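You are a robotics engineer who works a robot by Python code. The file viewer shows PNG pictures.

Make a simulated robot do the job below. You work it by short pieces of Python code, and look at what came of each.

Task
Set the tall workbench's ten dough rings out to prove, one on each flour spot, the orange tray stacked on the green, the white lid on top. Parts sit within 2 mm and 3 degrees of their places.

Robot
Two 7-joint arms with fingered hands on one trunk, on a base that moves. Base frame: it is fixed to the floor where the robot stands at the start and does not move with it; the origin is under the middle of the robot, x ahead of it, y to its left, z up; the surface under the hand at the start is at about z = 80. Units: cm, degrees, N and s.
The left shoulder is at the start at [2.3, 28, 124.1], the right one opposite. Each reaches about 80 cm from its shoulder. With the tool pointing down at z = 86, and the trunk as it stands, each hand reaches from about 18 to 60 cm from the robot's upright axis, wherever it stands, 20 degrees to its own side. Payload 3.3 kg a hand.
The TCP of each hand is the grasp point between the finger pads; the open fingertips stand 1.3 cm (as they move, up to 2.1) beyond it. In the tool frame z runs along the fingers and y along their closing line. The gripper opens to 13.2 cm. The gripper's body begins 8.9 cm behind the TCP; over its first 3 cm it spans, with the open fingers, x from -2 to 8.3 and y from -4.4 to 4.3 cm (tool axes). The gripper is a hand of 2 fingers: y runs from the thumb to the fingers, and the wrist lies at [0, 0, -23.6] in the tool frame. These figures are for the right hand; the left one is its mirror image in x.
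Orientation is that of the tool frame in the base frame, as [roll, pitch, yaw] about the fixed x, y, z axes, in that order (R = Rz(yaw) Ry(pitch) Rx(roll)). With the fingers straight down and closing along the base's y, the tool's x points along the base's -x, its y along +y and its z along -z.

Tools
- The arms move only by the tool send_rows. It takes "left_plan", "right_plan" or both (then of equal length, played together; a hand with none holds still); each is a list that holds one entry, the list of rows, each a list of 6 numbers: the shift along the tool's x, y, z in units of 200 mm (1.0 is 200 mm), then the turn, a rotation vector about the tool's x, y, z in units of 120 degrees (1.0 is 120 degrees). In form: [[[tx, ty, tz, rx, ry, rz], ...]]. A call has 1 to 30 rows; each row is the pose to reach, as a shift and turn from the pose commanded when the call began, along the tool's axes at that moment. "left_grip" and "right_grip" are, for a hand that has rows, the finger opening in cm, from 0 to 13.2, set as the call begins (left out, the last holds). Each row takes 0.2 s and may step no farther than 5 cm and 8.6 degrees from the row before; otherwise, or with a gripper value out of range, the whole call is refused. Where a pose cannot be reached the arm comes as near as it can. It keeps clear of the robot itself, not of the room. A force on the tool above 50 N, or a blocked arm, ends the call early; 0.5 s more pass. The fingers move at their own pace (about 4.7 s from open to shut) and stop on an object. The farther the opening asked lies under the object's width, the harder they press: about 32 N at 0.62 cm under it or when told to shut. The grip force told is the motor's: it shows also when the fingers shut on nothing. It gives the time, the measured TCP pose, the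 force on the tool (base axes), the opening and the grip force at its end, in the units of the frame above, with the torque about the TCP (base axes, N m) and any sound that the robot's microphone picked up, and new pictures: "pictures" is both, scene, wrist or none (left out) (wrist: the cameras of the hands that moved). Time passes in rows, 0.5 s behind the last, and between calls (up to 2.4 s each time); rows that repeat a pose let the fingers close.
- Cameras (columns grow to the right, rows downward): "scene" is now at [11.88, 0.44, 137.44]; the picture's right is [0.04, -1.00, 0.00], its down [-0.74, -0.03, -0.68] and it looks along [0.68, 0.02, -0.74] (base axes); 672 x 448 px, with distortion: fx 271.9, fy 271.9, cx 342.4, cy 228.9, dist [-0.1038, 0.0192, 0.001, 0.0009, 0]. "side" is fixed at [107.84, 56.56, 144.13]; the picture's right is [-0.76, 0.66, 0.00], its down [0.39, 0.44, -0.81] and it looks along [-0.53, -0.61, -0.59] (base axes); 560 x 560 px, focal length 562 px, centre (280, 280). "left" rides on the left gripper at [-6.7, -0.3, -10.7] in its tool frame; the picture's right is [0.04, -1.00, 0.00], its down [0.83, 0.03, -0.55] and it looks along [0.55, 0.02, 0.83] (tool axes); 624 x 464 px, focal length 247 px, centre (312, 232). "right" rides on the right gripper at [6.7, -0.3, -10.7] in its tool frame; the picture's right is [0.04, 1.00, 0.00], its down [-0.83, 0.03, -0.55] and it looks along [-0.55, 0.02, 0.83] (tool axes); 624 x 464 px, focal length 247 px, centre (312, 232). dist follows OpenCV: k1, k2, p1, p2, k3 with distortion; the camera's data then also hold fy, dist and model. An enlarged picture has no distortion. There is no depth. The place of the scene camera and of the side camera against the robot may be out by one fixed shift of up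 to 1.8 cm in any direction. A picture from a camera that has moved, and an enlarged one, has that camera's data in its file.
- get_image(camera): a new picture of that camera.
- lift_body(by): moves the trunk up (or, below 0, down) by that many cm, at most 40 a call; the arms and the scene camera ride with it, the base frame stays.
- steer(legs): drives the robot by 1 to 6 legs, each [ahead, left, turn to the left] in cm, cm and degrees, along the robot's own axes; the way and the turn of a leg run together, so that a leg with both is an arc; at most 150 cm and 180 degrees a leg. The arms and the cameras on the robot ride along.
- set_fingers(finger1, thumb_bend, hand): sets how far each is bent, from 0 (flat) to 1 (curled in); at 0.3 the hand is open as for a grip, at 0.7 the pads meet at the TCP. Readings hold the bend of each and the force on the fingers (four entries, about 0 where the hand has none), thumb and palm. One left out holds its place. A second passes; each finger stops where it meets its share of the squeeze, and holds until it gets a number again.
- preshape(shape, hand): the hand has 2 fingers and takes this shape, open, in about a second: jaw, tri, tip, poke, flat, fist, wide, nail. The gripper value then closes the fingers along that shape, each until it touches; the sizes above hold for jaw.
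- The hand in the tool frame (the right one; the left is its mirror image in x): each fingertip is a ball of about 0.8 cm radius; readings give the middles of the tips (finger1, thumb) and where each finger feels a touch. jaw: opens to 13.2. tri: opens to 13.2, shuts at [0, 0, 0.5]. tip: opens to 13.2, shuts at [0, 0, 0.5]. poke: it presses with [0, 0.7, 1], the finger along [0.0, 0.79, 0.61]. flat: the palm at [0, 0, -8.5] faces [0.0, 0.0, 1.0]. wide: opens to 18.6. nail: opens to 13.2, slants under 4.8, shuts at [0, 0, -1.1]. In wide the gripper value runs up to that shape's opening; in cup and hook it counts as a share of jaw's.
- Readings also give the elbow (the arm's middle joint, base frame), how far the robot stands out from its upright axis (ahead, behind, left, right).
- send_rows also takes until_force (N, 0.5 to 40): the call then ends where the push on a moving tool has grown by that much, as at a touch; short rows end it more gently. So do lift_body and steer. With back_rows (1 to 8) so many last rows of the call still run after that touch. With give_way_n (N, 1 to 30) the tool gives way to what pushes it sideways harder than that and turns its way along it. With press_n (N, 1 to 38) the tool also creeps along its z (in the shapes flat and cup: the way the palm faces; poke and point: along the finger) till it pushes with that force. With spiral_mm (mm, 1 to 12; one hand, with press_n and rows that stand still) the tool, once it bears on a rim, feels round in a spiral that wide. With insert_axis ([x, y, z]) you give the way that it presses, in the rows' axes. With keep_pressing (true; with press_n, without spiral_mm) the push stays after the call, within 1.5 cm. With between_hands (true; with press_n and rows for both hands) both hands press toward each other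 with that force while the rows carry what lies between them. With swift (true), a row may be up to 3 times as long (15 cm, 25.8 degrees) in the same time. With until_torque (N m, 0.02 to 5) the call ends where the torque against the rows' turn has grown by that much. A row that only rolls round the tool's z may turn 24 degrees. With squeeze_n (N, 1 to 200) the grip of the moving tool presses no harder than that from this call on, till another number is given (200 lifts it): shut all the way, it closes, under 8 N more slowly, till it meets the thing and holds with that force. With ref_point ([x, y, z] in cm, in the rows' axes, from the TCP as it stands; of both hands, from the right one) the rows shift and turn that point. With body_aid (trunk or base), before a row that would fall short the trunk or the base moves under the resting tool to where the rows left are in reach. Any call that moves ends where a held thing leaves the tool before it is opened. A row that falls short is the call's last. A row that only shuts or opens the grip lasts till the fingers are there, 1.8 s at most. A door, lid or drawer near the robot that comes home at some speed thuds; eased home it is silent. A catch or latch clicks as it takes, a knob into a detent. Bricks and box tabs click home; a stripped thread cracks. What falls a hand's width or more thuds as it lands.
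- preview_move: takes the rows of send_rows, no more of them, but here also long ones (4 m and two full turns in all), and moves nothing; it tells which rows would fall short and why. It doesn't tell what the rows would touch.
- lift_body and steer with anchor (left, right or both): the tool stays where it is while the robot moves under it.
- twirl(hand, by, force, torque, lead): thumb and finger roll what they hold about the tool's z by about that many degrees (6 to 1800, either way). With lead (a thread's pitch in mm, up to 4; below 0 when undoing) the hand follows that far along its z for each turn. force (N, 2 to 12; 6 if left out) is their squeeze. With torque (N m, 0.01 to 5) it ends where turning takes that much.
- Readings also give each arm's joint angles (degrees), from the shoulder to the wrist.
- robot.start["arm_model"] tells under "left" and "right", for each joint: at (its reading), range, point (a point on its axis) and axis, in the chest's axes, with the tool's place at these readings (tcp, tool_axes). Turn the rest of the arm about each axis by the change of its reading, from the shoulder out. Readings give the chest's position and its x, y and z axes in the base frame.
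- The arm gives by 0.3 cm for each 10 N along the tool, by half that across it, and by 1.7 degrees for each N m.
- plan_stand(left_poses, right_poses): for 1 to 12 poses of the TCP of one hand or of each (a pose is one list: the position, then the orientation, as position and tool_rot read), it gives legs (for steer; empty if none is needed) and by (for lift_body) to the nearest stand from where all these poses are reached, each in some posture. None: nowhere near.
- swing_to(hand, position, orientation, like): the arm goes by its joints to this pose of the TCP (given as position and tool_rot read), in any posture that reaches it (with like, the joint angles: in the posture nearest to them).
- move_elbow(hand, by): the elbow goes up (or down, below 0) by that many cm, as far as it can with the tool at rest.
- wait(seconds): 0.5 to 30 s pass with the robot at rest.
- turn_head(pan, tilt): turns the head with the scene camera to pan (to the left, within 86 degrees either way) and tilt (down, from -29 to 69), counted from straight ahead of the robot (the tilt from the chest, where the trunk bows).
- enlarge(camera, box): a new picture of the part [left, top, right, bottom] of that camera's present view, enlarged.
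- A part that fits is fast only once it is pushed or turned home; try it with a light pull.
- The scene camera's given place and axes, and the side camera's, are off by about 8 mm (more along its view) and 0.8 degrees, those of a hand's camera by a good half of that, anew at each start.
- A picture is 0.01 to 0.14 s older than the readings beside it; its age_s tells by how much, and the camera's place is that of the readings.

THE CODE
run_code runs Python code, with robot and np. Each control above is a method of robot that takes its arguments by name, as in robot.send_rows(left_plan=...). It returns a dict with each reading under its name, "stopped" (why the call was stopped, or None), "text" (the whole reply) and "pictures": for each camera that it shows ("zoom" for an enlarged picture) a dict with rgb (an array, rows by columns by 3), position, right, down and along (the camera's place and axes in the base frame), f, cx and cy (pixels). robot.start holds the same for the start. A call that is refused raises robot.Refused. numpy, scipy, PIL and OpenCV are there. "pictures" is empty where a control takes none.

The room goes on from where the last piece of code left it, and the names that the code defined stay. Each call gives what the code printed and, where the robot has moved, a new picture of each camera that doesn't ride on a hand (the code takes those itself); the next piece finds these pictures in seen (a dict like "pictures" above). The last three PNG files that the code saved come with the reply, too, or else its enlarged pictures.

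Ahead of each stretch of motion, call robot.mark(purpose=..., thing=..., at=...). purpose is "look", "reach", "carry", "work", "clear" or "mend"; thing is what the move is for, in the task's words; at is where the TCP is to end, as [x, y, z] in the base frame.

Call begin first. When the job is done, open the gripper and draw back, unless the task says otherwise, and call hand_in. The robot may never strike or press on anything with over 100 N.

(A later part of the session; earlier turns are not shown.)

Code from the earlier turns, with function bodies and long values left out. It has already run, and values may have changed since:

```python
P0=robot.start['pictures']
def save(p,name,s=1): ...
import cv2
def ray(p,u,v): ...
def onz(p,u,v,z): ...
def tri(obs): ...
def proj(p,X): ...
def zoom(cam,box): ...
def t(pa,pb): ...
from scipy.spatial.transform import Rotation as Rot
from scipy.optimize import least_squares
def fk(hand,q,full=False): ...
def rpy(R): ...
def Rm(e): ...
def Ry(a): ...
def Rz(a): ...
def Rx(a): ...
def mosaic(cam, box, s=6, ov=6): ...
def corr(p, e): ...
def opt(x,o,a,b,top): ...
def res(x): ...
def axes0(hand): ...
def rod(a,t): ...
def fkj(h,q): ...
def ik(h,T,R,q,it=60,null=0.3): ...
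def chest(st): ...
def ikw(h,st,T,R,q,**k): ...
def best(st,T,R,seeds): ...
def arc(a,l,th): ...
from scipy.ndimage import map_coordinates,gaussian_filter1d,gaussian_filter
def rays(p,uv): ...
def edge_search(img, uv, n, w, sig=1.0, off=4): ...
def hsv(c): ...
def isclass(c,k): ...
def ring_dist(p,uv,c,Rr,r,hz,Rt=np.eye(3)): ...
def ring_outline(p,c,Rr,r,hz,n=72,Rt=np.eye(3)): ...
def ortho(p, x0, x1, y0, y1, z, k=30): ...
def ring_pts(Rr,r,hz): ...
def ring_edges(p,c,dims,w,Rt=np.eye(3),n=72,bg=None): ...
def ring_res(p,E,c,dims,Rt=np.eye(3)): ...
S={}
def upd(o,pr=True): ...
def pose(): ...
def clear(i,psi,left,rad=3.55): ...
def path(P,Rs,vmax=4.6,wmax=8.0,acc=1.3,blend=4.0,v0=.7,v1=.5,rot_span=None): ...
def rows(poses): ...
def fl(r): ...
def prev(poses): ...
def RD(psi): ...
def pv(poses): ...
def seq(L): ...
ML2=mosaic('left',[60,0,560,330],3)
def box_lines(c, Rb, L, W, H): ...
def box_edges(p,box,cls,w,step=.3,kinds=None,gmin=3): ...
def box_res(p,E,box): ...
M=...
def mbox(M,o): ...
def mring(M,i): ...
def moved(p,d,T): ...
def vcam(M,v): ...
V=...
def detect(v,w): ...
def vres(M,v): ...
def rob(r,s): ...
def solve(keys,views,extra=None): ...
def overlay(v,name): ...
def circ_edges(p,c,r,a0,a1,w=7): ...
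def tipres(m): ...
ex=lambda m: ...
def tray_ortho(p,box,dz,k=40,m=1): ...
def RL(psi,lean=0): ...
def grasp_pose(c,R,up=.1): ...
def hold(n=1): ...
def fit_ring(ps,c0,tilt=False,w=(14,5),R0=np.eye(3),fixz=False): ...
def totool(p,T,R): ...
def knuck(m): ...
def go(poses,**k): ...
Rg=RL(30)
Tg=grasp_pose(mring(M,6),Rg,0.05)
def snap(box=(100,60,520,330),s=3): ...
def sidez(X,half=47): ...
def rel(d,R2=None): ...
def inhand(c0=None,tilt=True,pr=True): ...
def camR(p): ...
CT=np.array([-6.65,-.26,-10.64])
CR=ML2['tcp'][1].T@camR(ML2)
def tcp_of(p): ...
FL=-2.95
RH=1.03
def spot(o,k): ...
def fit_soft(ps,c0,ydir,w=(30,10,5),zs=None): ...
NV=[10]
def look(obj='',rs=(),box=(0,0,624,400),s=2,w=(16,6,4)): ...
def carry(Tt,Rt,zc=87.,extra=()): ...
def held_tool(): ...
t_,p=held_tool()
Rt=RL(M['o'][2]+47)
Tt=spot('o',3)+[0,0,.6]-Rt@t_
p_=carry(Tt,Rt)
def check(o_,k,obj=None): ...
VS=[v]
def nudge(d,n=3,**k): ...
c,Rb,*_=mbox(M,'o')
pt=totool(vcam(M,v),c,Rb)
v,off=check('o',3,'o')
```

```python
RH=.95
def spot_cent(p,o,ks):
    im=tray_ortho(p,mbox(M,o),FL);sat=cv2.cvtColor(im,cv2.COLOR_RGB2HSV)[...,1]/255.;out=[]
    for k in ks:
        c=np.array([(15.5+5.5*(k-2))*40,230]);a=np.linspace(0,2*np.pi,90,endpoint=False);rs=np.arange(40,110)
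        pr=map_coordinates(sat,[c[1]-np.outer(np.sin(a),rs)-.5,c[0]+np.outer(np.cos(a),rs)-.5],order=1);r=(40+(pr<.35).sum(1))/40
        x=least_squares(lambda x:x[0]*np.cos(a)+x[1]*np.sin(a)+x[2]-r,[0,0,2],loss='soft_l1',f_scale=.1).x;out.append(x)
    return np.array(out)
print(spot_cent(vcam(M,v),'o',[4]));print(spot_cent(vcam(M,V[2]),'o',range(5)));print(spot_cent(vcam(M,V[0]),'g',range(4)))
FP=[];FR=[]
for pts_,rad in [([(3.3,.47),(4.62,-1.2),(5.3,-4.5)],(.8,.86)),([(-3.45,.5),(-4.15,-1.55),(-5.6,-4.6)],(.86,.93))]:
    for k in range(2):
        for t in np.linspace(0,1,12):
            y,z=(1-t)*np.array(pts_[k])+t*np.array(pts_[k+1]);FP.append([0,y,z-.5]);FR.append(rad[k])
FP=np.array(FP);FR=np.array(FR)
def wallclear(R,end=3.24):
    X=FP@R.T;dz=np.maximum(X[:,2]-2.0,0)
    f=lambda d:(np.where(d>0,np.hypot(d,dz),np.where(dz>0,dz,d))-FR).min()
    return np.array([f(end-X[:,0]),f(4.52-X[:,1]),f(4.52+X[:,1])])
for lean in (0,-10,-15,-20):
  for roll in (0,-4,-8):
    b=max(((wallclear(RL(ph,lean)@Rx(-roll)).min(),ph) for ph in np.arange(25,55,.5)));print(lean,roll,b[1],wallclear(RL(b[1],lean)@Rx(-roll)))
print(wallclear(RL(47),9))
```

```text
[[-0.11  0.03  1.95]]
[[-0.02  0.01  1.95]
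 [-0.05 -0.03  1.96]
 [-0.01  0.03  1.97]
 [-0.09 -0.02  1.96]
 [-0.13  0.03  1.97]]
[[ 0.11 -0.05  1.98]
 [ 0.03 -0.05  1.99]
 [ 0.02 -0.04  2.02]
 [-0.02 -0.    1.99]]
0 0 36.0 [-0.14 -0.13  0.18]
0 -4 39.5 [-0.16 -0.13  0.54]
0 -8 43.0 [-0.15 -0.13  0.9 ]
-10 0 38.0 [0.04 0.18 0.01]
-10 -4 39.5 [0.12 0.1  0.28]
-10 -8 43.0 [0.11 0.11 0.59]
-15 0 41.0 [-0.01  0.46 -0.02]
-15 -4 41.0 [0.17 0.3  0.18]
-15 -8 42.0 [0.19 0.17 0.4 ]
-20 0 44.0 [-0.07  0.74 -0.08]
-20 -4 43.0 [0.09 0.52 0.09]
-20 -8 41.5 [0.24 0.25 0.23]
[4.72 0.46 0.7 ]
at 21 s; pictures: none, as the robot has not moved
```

```python
def spot(o,k):
    c,Rb,*_=mbox(M,o);return c+Rb@[5.47*(k-2)-(.03 if o=='o' else 0),0,FL+RH]
LEFT=[0,1,2,3,4,5,7,8,9]
def approach(i,psi,lean=0,zc=86.8,h=2.2,extra=(),shift=(0,0,0)):
    global Rg,Tg
    Rg=RL(psi,lean);Tg=grasp_pose(mring(M,i),Rg,0.03)+shift
    p_=carry(Tg+[0,0,h],Rg,zc,extra);r=pv(p_+[(Tg,Rg)]);print(r);assert r.startswith('every')
    robot.mark(purpose='reach',thing='dough ring',at=Tg.round(1).tolist());go(p_)
    v=look('',[j for j in LEFT if np.linalg.norm(mring(M,j)-mring(M,i))<13 and (mring(M,j)-Tg)@Rg[:,0]>-9]);VS.append(v);overlay(v,'a.png');return v
def descend(v,i,gap=5.5):
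    go_=nudge(Tg-v['T'],4,left_grip=gap)
    p=zoom('left',(208,130,416,285));T,R=tcp_of(p);x,n,e=fit_ring([corr(p,M['Lh'])],T+R@[0,0,.5],w=(30,10,5));t=R.T@(x[:3]-T);print('ring in tool',t,n,e);save(p,'b.png');return t
v=approach(5,52,-11)
t=descend(v,5)
```

```text
every row is in reach
t 24.4 stop None pos [55.21, 11.63, 84.13] rot [-179.9, 10.8, -127.9] F [0.3, 0.3, 0.6] gap 4.97 gf 0.1 
   tips [[0.0, 3.29, 0.47], [-0.04, -3.46, 0.52]] ff [0.0, 0.0, 0.0, 0.0, 0.0, 0.0] q [76.1, 119.6, -112.5, 111.7, -57.8, -15.8, -70.1]
   rows 11 miss [ 0.05 -0.03  0.07 -0.22  0.05  0.08]
l14 pose fix [-0.    0.08  0.04  0.02  0.01 -0.03] n 120 res 0.007 tcp [55.14 11.44 84.04] vs reading [-0.07 -0.19 -0.09]
t 25.5 stop None pos [55.19, 11.73, 81.79] rot [-179.9, 10.7, -128.0] F [-0.3, 0.0, 0.3] gap 5.43 gf 0.1 
   tips [[0.09, 3.54, 0.48], [-0.08, -3.68, 0.51]] ff [0.1, 0.0, 0.0, 0.0, 0.1, 0.0] q [78.2, 117.7, -118.4, 108.9, -53.5, -16.7, -71.5]
   rows 4 miss [-0.04 -0.12 -0.16 -0.08  0.06 -0.1 ]
ring in tool [ 0.04 -0.01  0.56] [72] 0.006
at 26 s; pictures: scene, side, a.png, b.png
```

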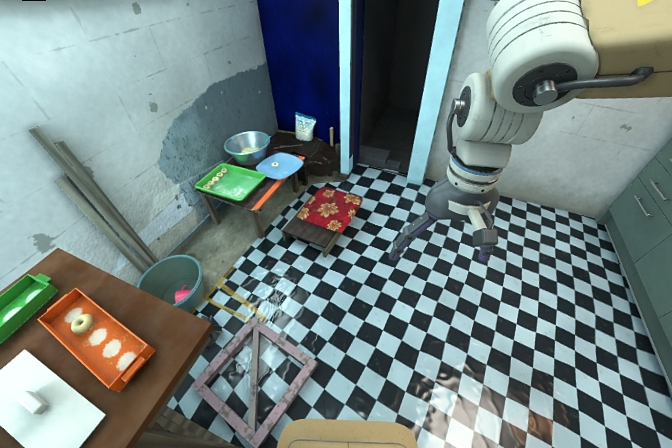

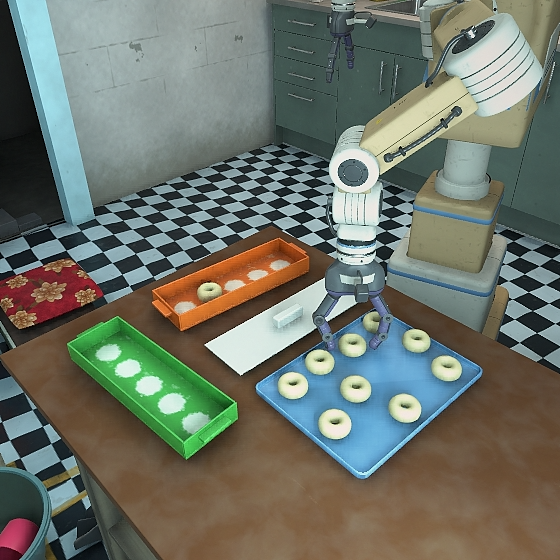

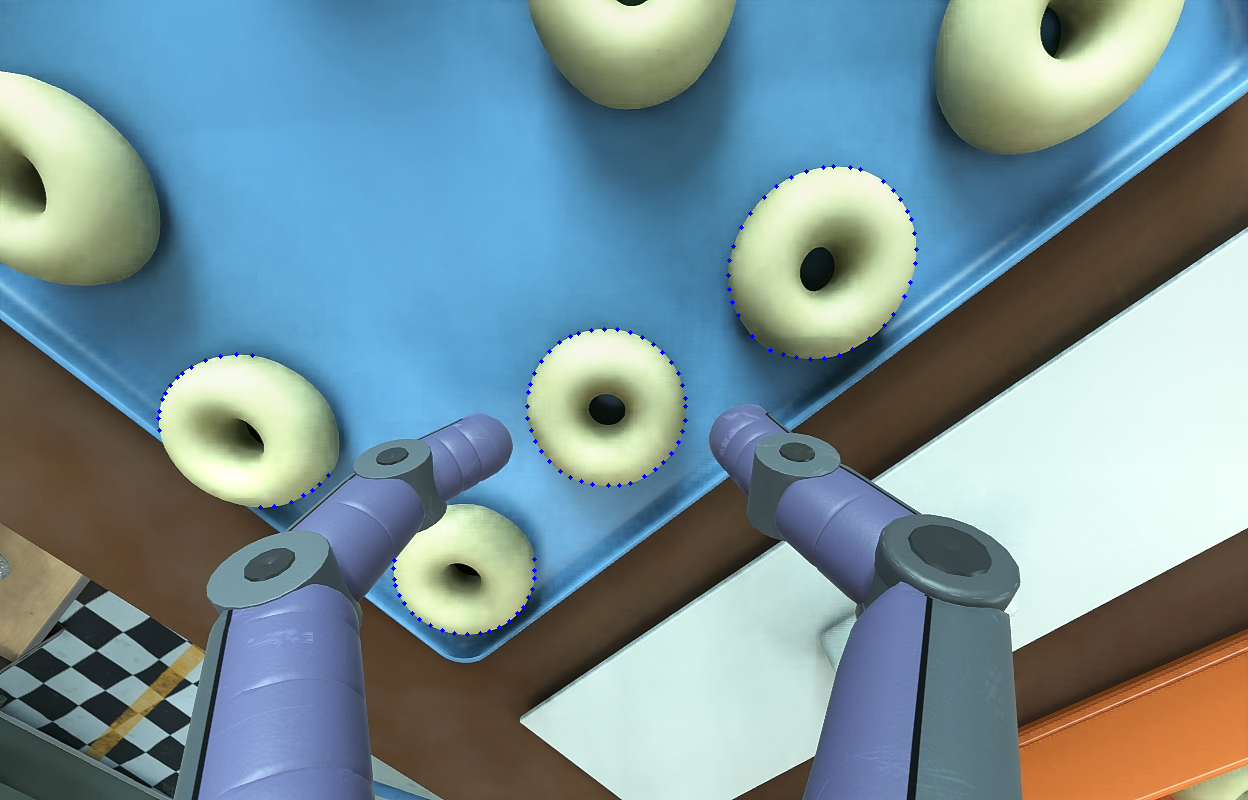

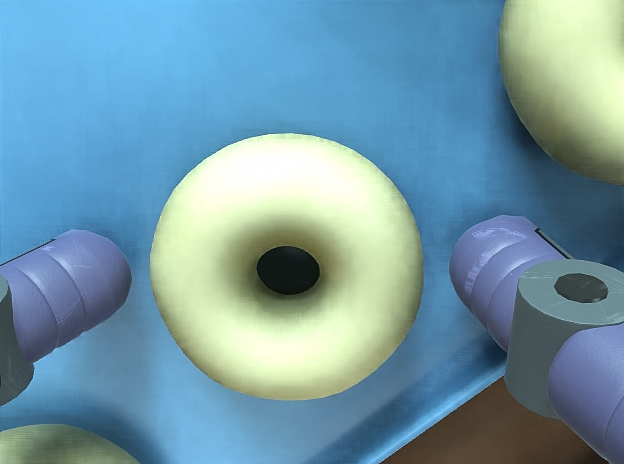

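```python
def pinch_carry(i,o_,k,Rt,h=1.5,zc=87.,extra=(),obj=None):
    global t_
    go(hold(1),left_grip=4.3,squeeze_n=4);t_,p=held_tool()
    ff=S['left_finger forces'];assert min(ff[0],ff[4])>.5 and abs(t_[0])<.45
    LEFT.remove(i);Tt=spot(o_,k)-Rt@t_
    p_=carry(Tt+[0,0,h],Rt,zc,extra);r=pv(p_+[(Tt,Rt)]);print(r);assert r.startswith('every')
    robot.mark(purpose='carry',thing='dough ring',at=Tt.round(1).tolist());go(p_)
    v,off=check(o_,k,obj);VS.append(v);return v,off
v,off=pinch_carry(5,'o',4,RL(M['o'][2]+39.5,-11)@Rx(2))
```

```text
t 26.5 stop None pos [55.18, 11.73, 81.79] rot [-179.8, 10.9, -128.0] F [0.4, -0.2, 0.6] gap 4.41 gf 0.1 
   tips [[0.04, 2.95, 0.54], [0.08, -2.96, 0.44]] ff [0.2, 0.0, 0.0, 0.0, 0.1, 0.0] q [78.2, 117.7, -118.5, 109.0, -53.5, -16.8, -71.5]
   rows 1 miss [-0.01  0.    0.    0.1  -0.2  -0.02]
held [ 0.   -0.05  0.51] [-0.76 -0.69 -0.01 -0.  ] [71] 0.005
Traceback (most recent call last):
  File "code32", line 10, in <module>
    v,off=pinch_carry(5,'o',4,RL(M['o'][2]+39.5,-11)@Rx(2))
          ~~~~~~~~~~~^^^^^^^^^^^^^^^^^^^^^^^^^^^^^^^^^^^^^^
  File "code32", line 5, in pinch_carry
    ff=S['left_finger forces'];assert min(ff[0],ff[4])>.5 and abs(t_[0])<.45
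                                      ^^^^^^^^^^^^^^^^^^^^^^^^^^^^^^^^^^^^^^
AssertionError
at 27 s; pictures: scene, side, 169_zoom.png
```

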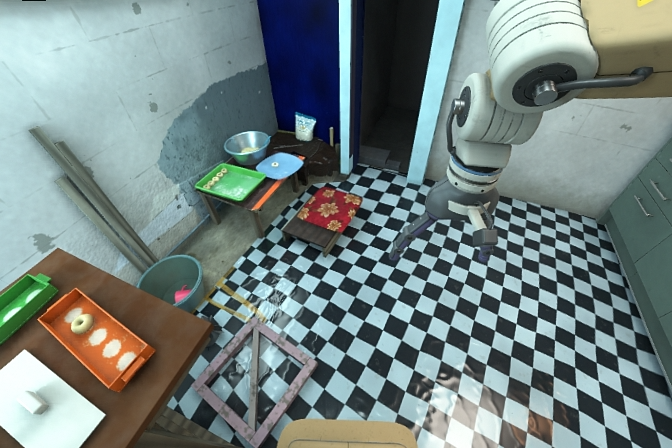

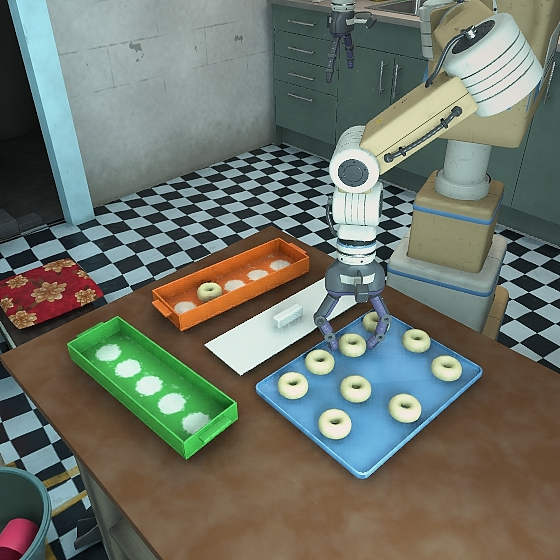

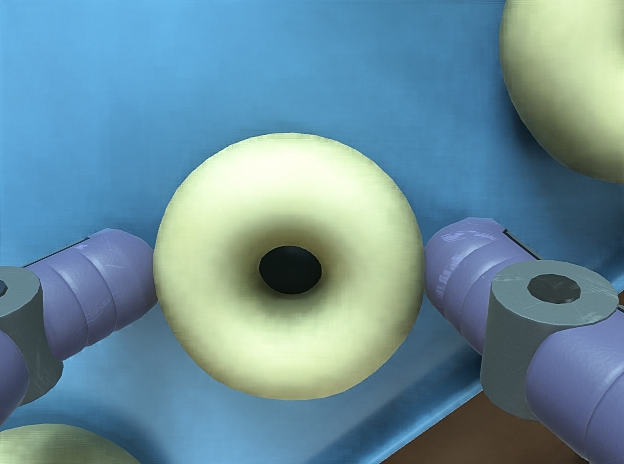

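```python
go(hold(1),left_grip=4.0,squeeze_n=2);t_,p=held_tool()
```

```text
t 27.2 stop None pos [55.18, 11.73, 81.8] rot [-179.8, 10.9, -128.0] F [-0.1, -0.7, 1.1] gap 4.17 gf 2.8 
   tips [[0.04, 2.92, 0.46], [-0.04, -3.08, 0.48]] ff [1.3, 0.1, 0.0, 0.0, 1.1, 0.0] q [78.2, 117.7, -118.4, 109.0, -53.5, -16.8, -71.5]
   rows 1 miss [0.   0.   0.01 0.   0.   0.  ]
held [ 0.01 -0.07  0.53] [-1.1  -0.33 -0.02 -0.  ] [70] 0.005
at 27 s; pictures: scene, side, 172_zoom.png
```

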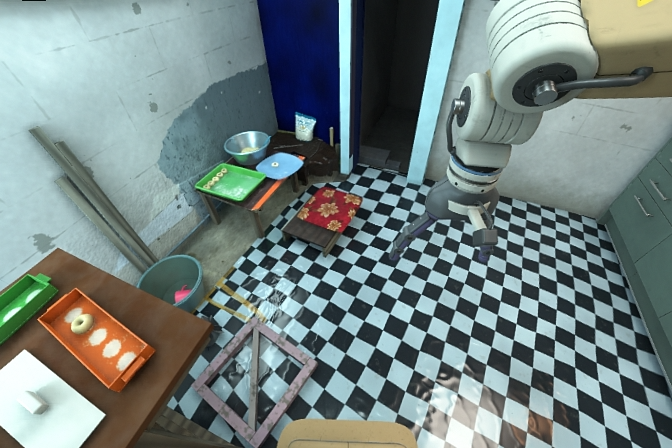

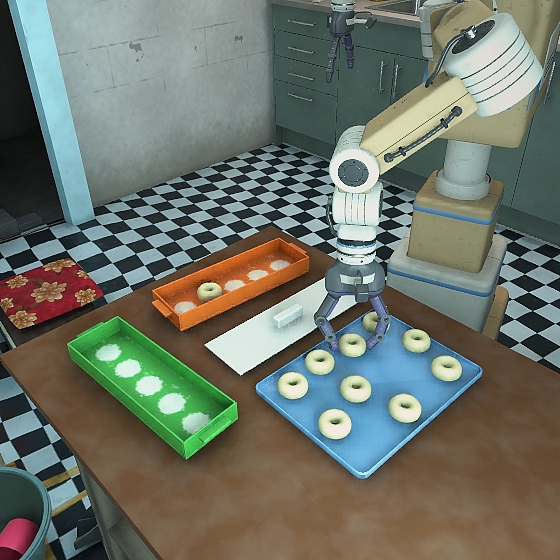

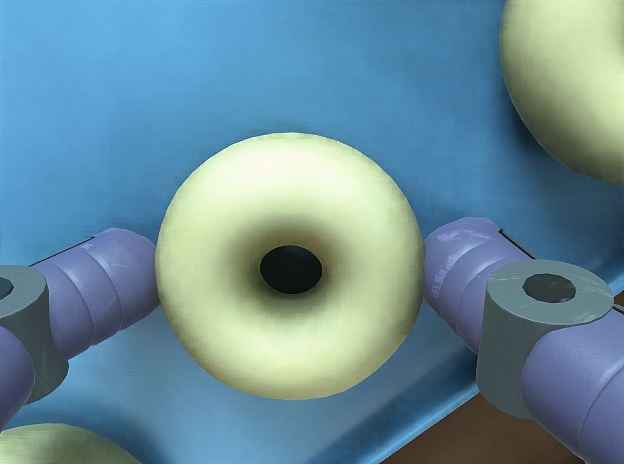

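```python
def pinch():
    global t_
    go(hold(1),left_grip=4.0,squeeze_n=2);t_,p=held_tool()
    ff=S['left_finger forces'];assert min(ff[0],ff[4])>.5 and abs(t_[0])<.45
def bring(i,o_,k,Rt,h=1.5,zc=87.,extra=(),obj=None):
    if i in LEFT:LEFT.remove(i)
    Tt=spot(o_,k)-Rt@t_
    p_=carry(Tt+[0,0,h],Rt,zc,extra);r=pv(p_+[(Tt,Rt)]);print(r);assert r.startswith('every')
    robot.mark(purpose='carry',thing='dough ring',at=Tt.round(1).tolist());o=go(p_);assert o['stopped'] is None
    v,off=check(o_,k,obj);VS.append(v);return v,off
v,off=bring(5,'o',4,RL(M['o'][2]+39.5,-11)@Rx(2))
```

```text
every row is in reach
t 30.7 stop None pos [69.97, -15.39, 84.07] rot [-178.1, 11.2, -143.0] F [0.7, 0.2, -0.4] gap 4.08 gf 1.9 
   tips [[0.02, 2.8, 0.45], [-0.1, -2.9, 0.49]] ff [1.0, 0.0, 0.0, 0.0, 1.0, 0.0] q [77.0, 65.6, -95.2, 51.4, -70.7, -4.9, -87.6]
   rows 12 miss [-0.04  0.    0.11  0.2  -0.1   0.04]
l15 pose fix [ 0.05  0.05 -0.12  0.03 -0.02 -0.06] n 110 res 0.004 tcp [ 69.88 -15.43  84.  ] vs reading [-0.09 -0.04 -0.07]
ring [ 70.01 -15.47  83.45  -1.02  -0.11  -0.06  -0.  ] [56, 49] 0.013 in tool [ 0.03 -0.1   0.56] 
 OFF [-0.12 -0.07  1.5 ]
at 31 s; pictures: scene, side, a.png, b.png
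```

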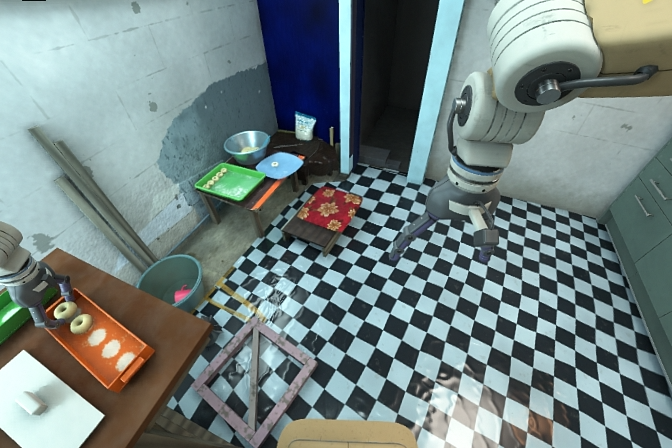

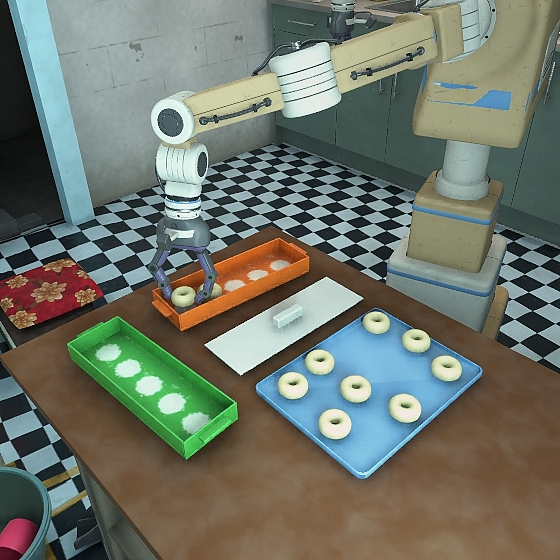

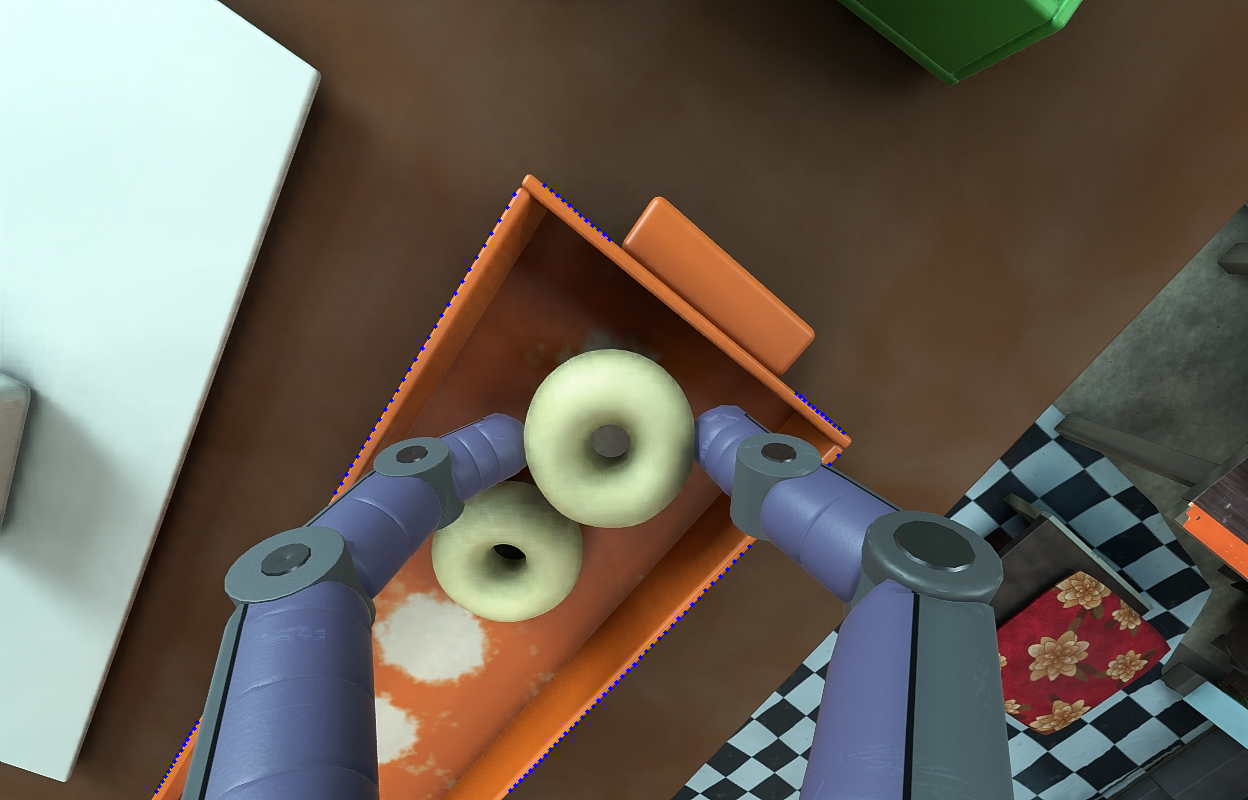

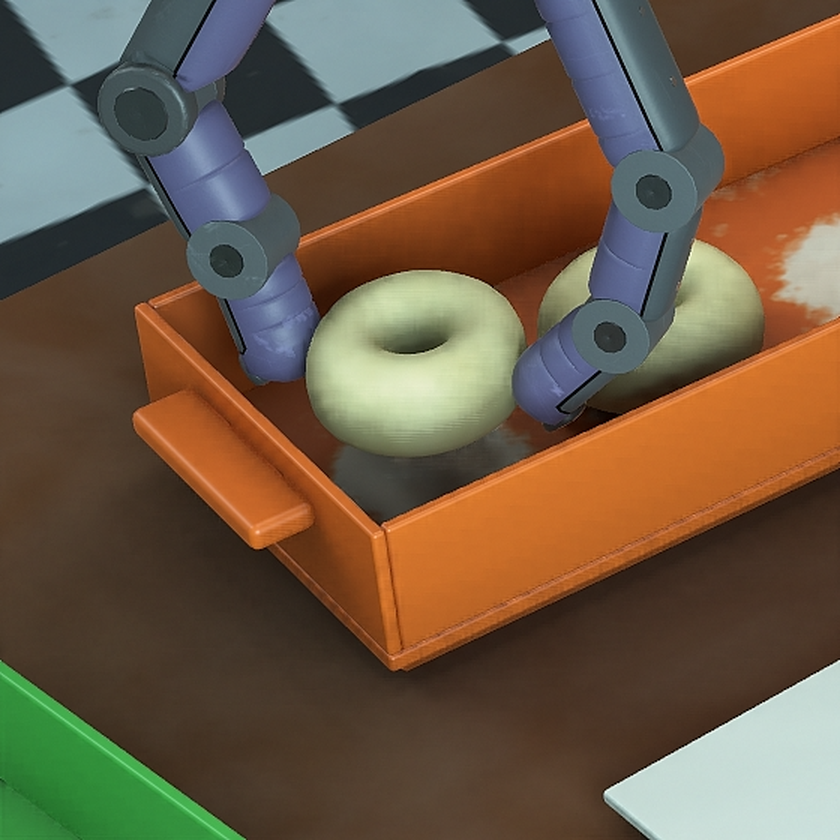

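```python
def setdown(o_,k,off,gap=4.95,tol=.085):
    nudge(-off-[0,0,.02],4 if off[2]>1 else 3)
    v,off=check(o_,k)
    for it in range(2):
        if np.linalg.norm(off[:2])<tol and off[2]<.12:break
        nudge(-off*[1,1,off[2]>.04],1);v,off=check(o_,k)
    assert np.linalg.norm(off[:2])<tol+.03 and off[2]<.15
    robot.mark(purpose='clear',thing='dough ring',at=pose()[0].round(1).tolist())
    go(hold(1),left_grip=gap);return check(o_,k)
v,off=setdown('o',4,off,4.85)
```

```text
t 31.9 stop None pos [70.2, -15.23, 82.49] rot [-178.1, 11.2, -143.0] F [0.0, -0.1, 1.0] gap 4.09 gf 2.2 
   tips [[0.05, 2.73, 0.52], [-0.1, -2.9, 0.49]] ff [1.9, 0.1, 0.0, 0.0, 1.2, 0.0] q [74.5, 64.1, -95.6, 48.8, -68.1, -3.5, -88.4]
   rows 4 miss [ 0.11  0.09 -0.06  0.    0.    0.  ]
l16 pose fix [-0.1   0.2  -0.13  0.03 -0.03 -0.02] n 101 res 0.003 tcp [ 70.02 -15.31  82.51] vs reading [-0.18 -0.08  0.02]
ring [ 70.16 -15.35  82.06   0.35  -3.68  -0.07   0.  ] [68, 48] 0.008 in tool [-0.   -0.1   0.46] 
 OFF [0.03 0.06 0.12]
t 32.7 stop None pos [70.22, -15.22, 82.49] rot [-178.1, 11.2, -143.0] F [-0.3, -0.3, 0.6] gap 4.76 gf 0.1 
   tips [[0.01, 3.04, 0.32], [0.04, -3.32, 0.5]] ff [0.6, 0.0, 0.0, 0.0, 0.1, 0.0] q [74.5, 64.1, -95.6, 48.7, -68.1, -3.5, -88.4]
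   rows 1 miss [0.02 0.01 0.   0.   0.   0.  ]
l17 pose fix [-0.1   0.21 -0.13  0.03 -0.03 -0.02] n 95 res 0.003 tcp [ 70.04 -15.29  82.51] vs reading [-0.18 -0.07  0.02]
ring [ 70.2  -15.35  82.02   0.51  -3.6   -0.03   0.  ] [65, 51] 0.011 in tool [ 0.01 -0.13  0.51] 
 OFF [0.07 0.05 0.08]
at 33 s; pictures: scene, side, a.png, b.png
```

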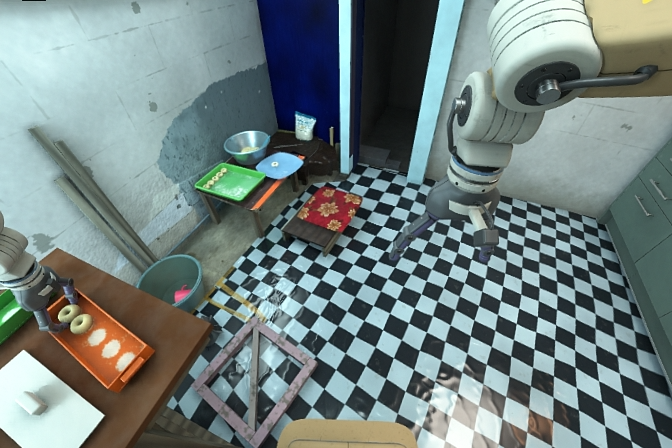

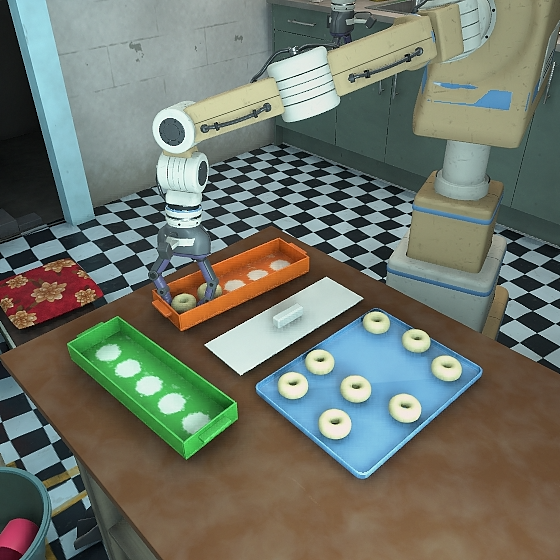

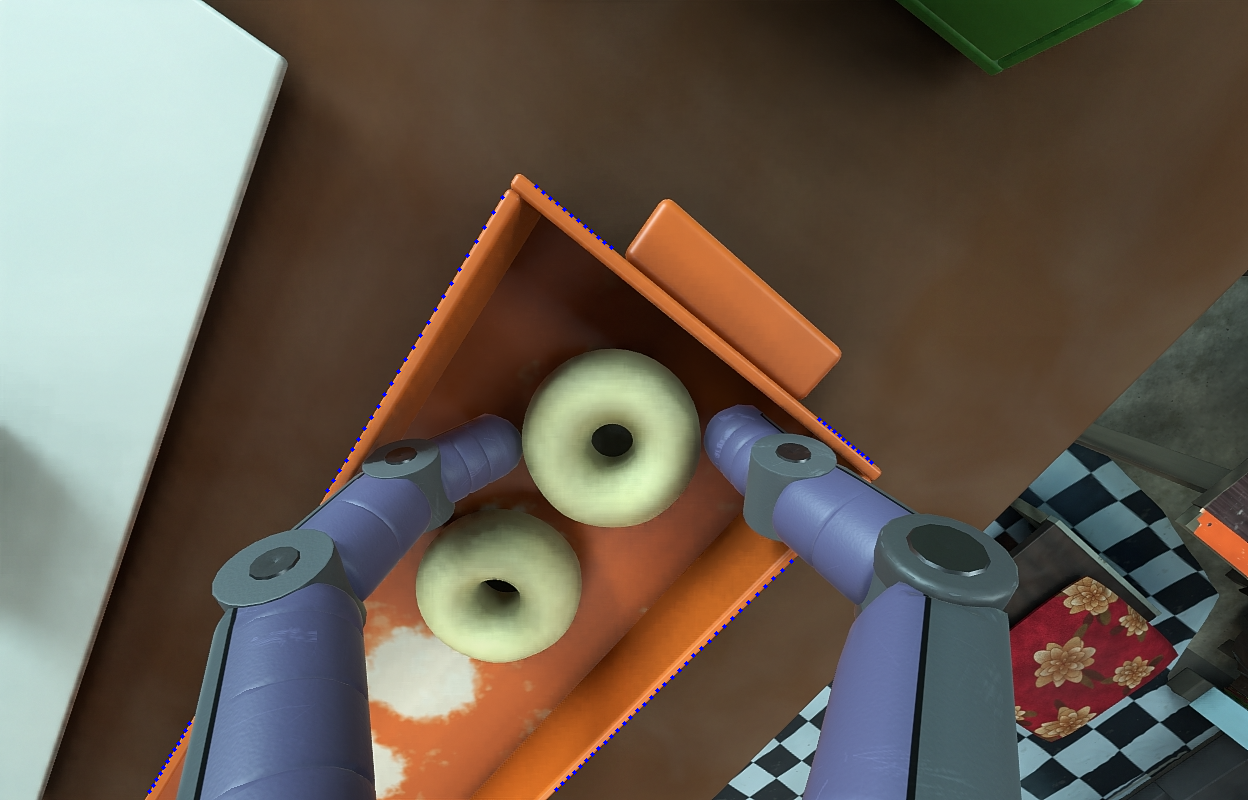

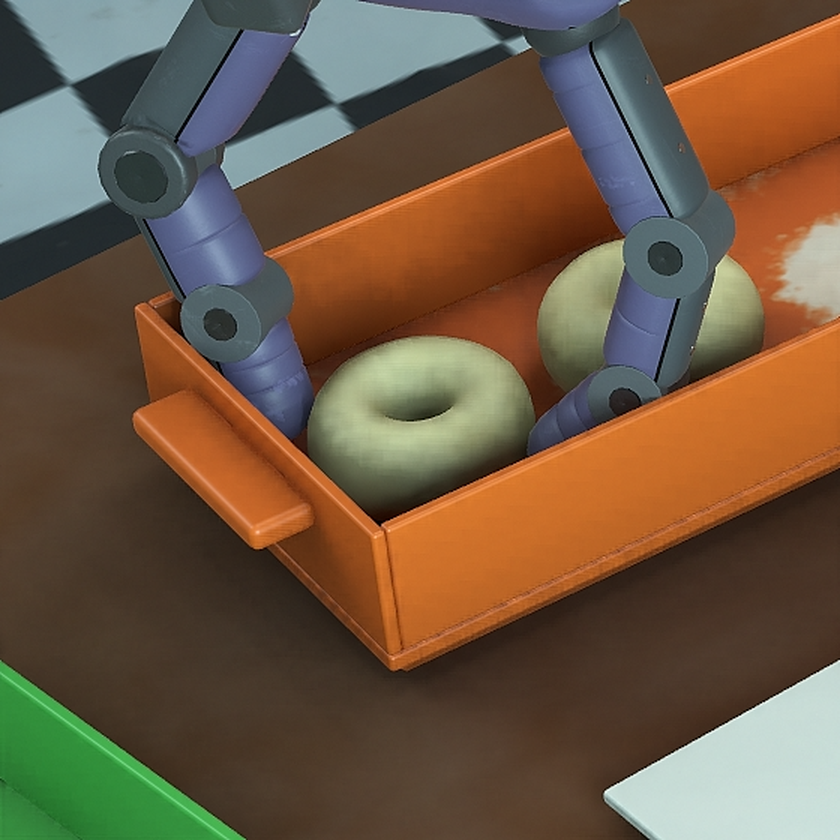

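```python
print([l for l in S['text'].split('\n') if l.startswith('left')])
def side_tray(o_):
    c=mbox(M,o_)[0];uv=proj(corr(P0['side'],M['S']),c)[0]
    p=mosaic('side',[uv[0]-100,uv[1]-80,uv[0]+100,uv[1]+95],5);v=dict(id='sx',p=p,cam='S',obj=o_,rings=[]);old=M[o_].copy()
    for w in (12,4):detect(v,w);solve([o_],[v])
    new=M[o_].copy();M[o_]=old;print(o_,'moved by',new-old,np.median(np.abs(vres(dict(M,**{o_:new}),v))).round(3));return new,v
new,sv=side_tray('o')
```

```text
['left_position: [70.22, -15.22, 82.49]', 'left_tool_rot: [-178.1, 11.2, -143.0]', 'left_ft_force: [-0.3, -0.3, 0.6]', 'left_mean force: [-0.16, -0.23, 0.71]', 'left_moment: [0.01, 0.02, -0.03]', 'left_finger_gap: 4.76', 'left_gripper_force: 0.1', 'left_shape: jaw', 'left_bend: [0.57, 0.55]', 'left_finger forces: [0.6, 0.0, 0.0, 0.0, 0.1, 0.0]', 'left_fingertips: [[0.01, 3.04, 0.32], [0.04, -3.32, 0.5]]', 'left_touch: [[0.5, 3.02, 1.44], -]', 'left_joint angles: [74.5, 64.1, -95.6, 48.7, -68.1, -3.5, -88.4]', 'left_elbow: [51.17, -4.46, 119.44]', "left joints allow a turn about the tool's z of: [100.0, -290.0]"]
o moved by [0.01 0.02 0.04] 0.016
at 33 s; pictures: 202_zoom.png, 203_zoom.png, 204_zoom.png
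```

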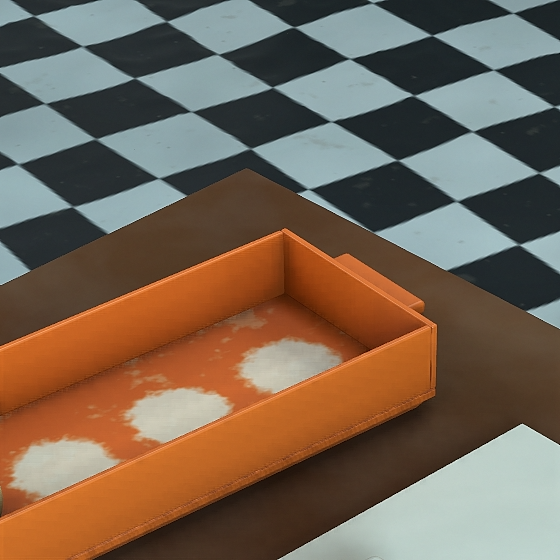

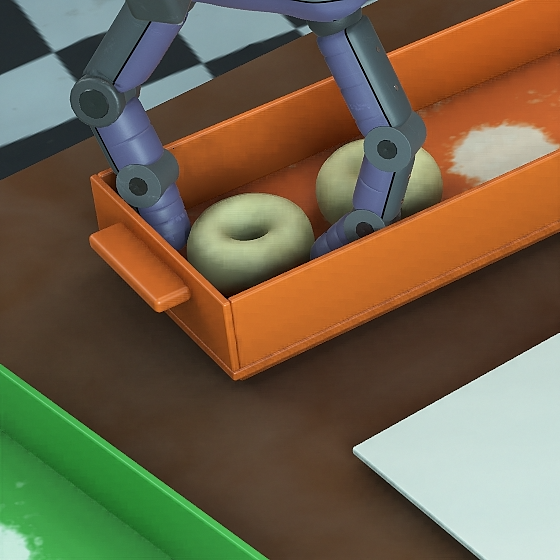

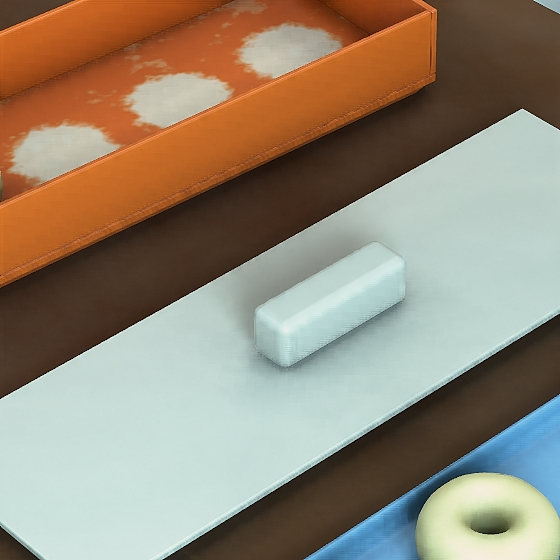

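```python
v=approach(8,5,11,shift=(0,0,.2))
for k in (3,4):
    x,n,e=fit_ring([sidez(spot('o',k))],spot('o',k),fixz=True);print(k,x[:3]-spot('o',k),n,e)
t=descend(v,8)
```

```text
every row is in reach
t 36.6 stop None pos [46.72, 18.07, 84.36] rot [-179.8, -10.9, -175.1] F [1.2, -0.8, 0.1] gap 4.77 gf 0.1 
   tips [[0.0, 3.19, 0.49], [0.04, -3.32, 0.5]] ff [0.0, 0.1, 0.0, 0.1, 0.0, 0.1] q [73.6, 131.5, -118.0, 103.9, -55.5, 9.5, -137.2]
   rows 14 miss [ 0.03  0.07  0.1  -0.19 -0.12 -0.06]
l18 pose fix [ 0.07 -0.04 -0.01 -0.01 -0.02  0.04] n 70 res 0.009 tcp [46.69 17.96 84.3 ] vs reading [-0.03 -0.11 -0.06]
3 [ 0.07 -0.04  0.  ] [53] 0.007
4 [ 0.08  0.04 -0.  ] [43] 0.008
t 37.8 stop None pos [46.65, 18.14, 81.98] rot [179.9, -11.1, -175.0] F [-0.5, -0.2, -0.1] gap 5.45 gf 0.2 
   tips [[0.03, 3.49, 0.47], [-0.01, -3.52, 0.46]] ff [0.1, 0.0, 0.0, 0.1, 0.0, 0.0] q [76.8, 128.8, -124.1, 100.8, -52.3, 8.6, -137.7]
   rows 4 miss [-0.07  0.03 -0.14  0.28  0.22  0.04]
ring in tool [ 0.01 -0.02  0.61] [46] 0.008
at 38 s; pictures: scene, side, a.png, b.png
```

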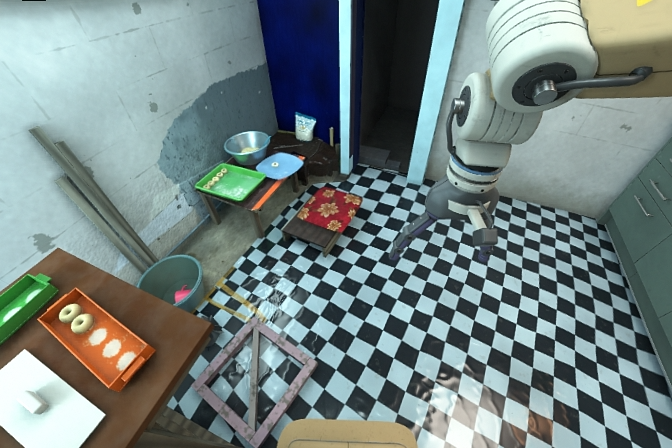

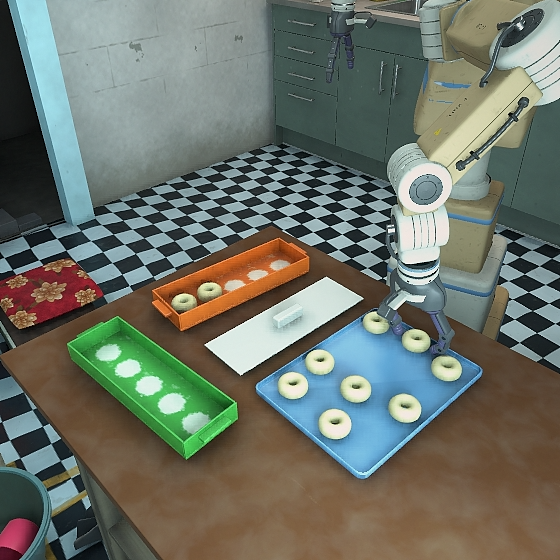

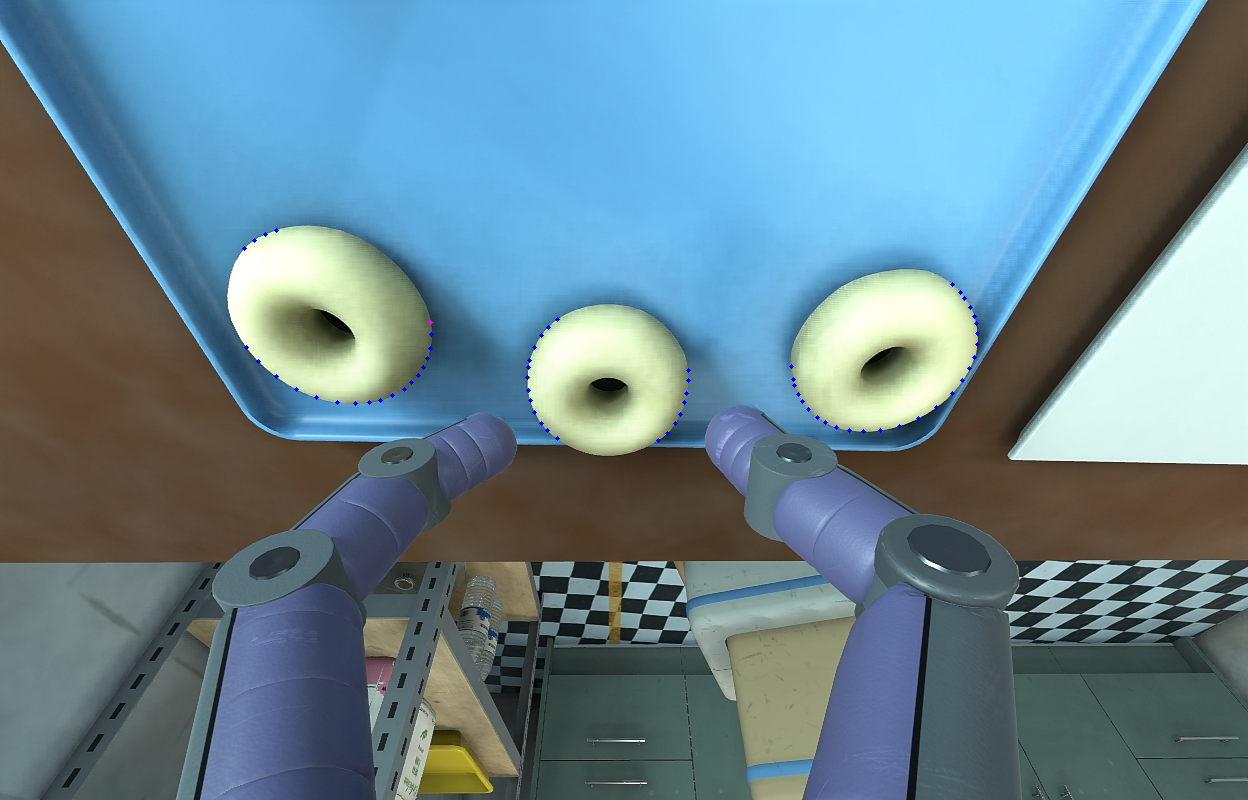

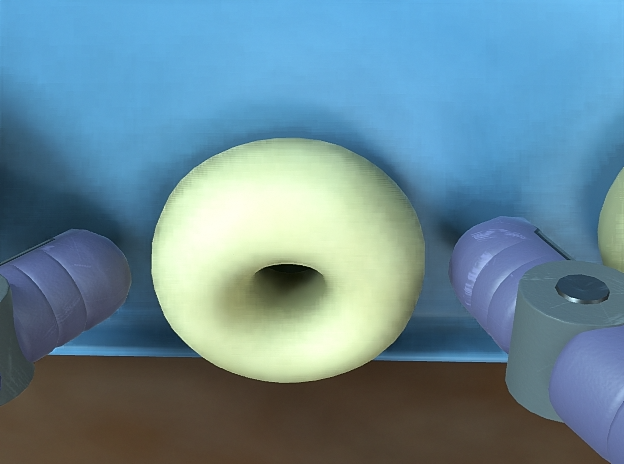

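```python
def isclass(c,k):
    h,s,v=hsv(c).T
    if k=='ring':return (h>35)&(h<100)&((s>.1)|(v>.93)&(s>.03))&(s<.6)&(v>.2)
    if k=='g':return (h>95)&(h<150)&(s>.4)
    if k=='o':return (h>5)&(h<35)&(s>.5)&(v>.25)
    if k=='l':return (s<.2)&(v>.45)
    if k=='b':return (h>190)&(h<220)&(s>.25)
pinch()
v,off=bring(8,'o',0,RL(M['o'][2]-39.5,11)@Rx(1.5),extra=[[50,0,87]])
```

```text
t 38.7 stop None pos [46.63, 18.15, 81.99] rot [179.9, -11.1, -175.0] F [0.6, 0.4, 0.0] gap 4.45 gf 2.1 
   tips [[-0.03, 3.05, 0.52], [-0.04, -2.98, 0.44]] ff [1.0, 0.0, 0.0, 0.0, 1.1, 0.0] q [76.8, 128.9, -124.1, 100.9, -52.2, 8.5, -137.7]
   rows 1 miss [-0.02  0.01  0.01  0.    0.    0.  ]
held [-0.1   0.01  0.46] [-0.16  1.41 -0.02  0.  ] [45] 0.006
every row is in reach
t 41.9 stop None pos [48.49, -14.5, 83.99] rot [-178.2, -10.6, 138.2] F [-0.9, 0.7, -1.2] gap 4.13 gf 1.8 
   tips [[0.02, 2.76, 0.42], [-0.04, -2.71, 0.33]] ff [1.5, 0.1, 0.0, 0.0, 1.5, 0.0] q [75.0, 76.3, -94.1, 101.3, -76.8, 1.7, -129.0]
   rows 12 miss [ 0.22 -0.07  0.08 -0.49 -0.1   0.28]
l19 pose fix [ 0.06  0.08 -0.03  0.02 -0.01  0.  ] n 82 res 0.002 tcp [ 48.41 -14.57  83.88] vs reading [-0.08 -0.07 -0.11]
ring [ 48.37 -14.55  83.34  -3.52   1.74  -0.07  -0.  ] [61, 50] 0.01 in tool [-0.06  0.    0.54] 
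 OFF [ 0.09 -0.11  1.4 ]
at 42 s; pictures: scene, side, a.png, b.png
```

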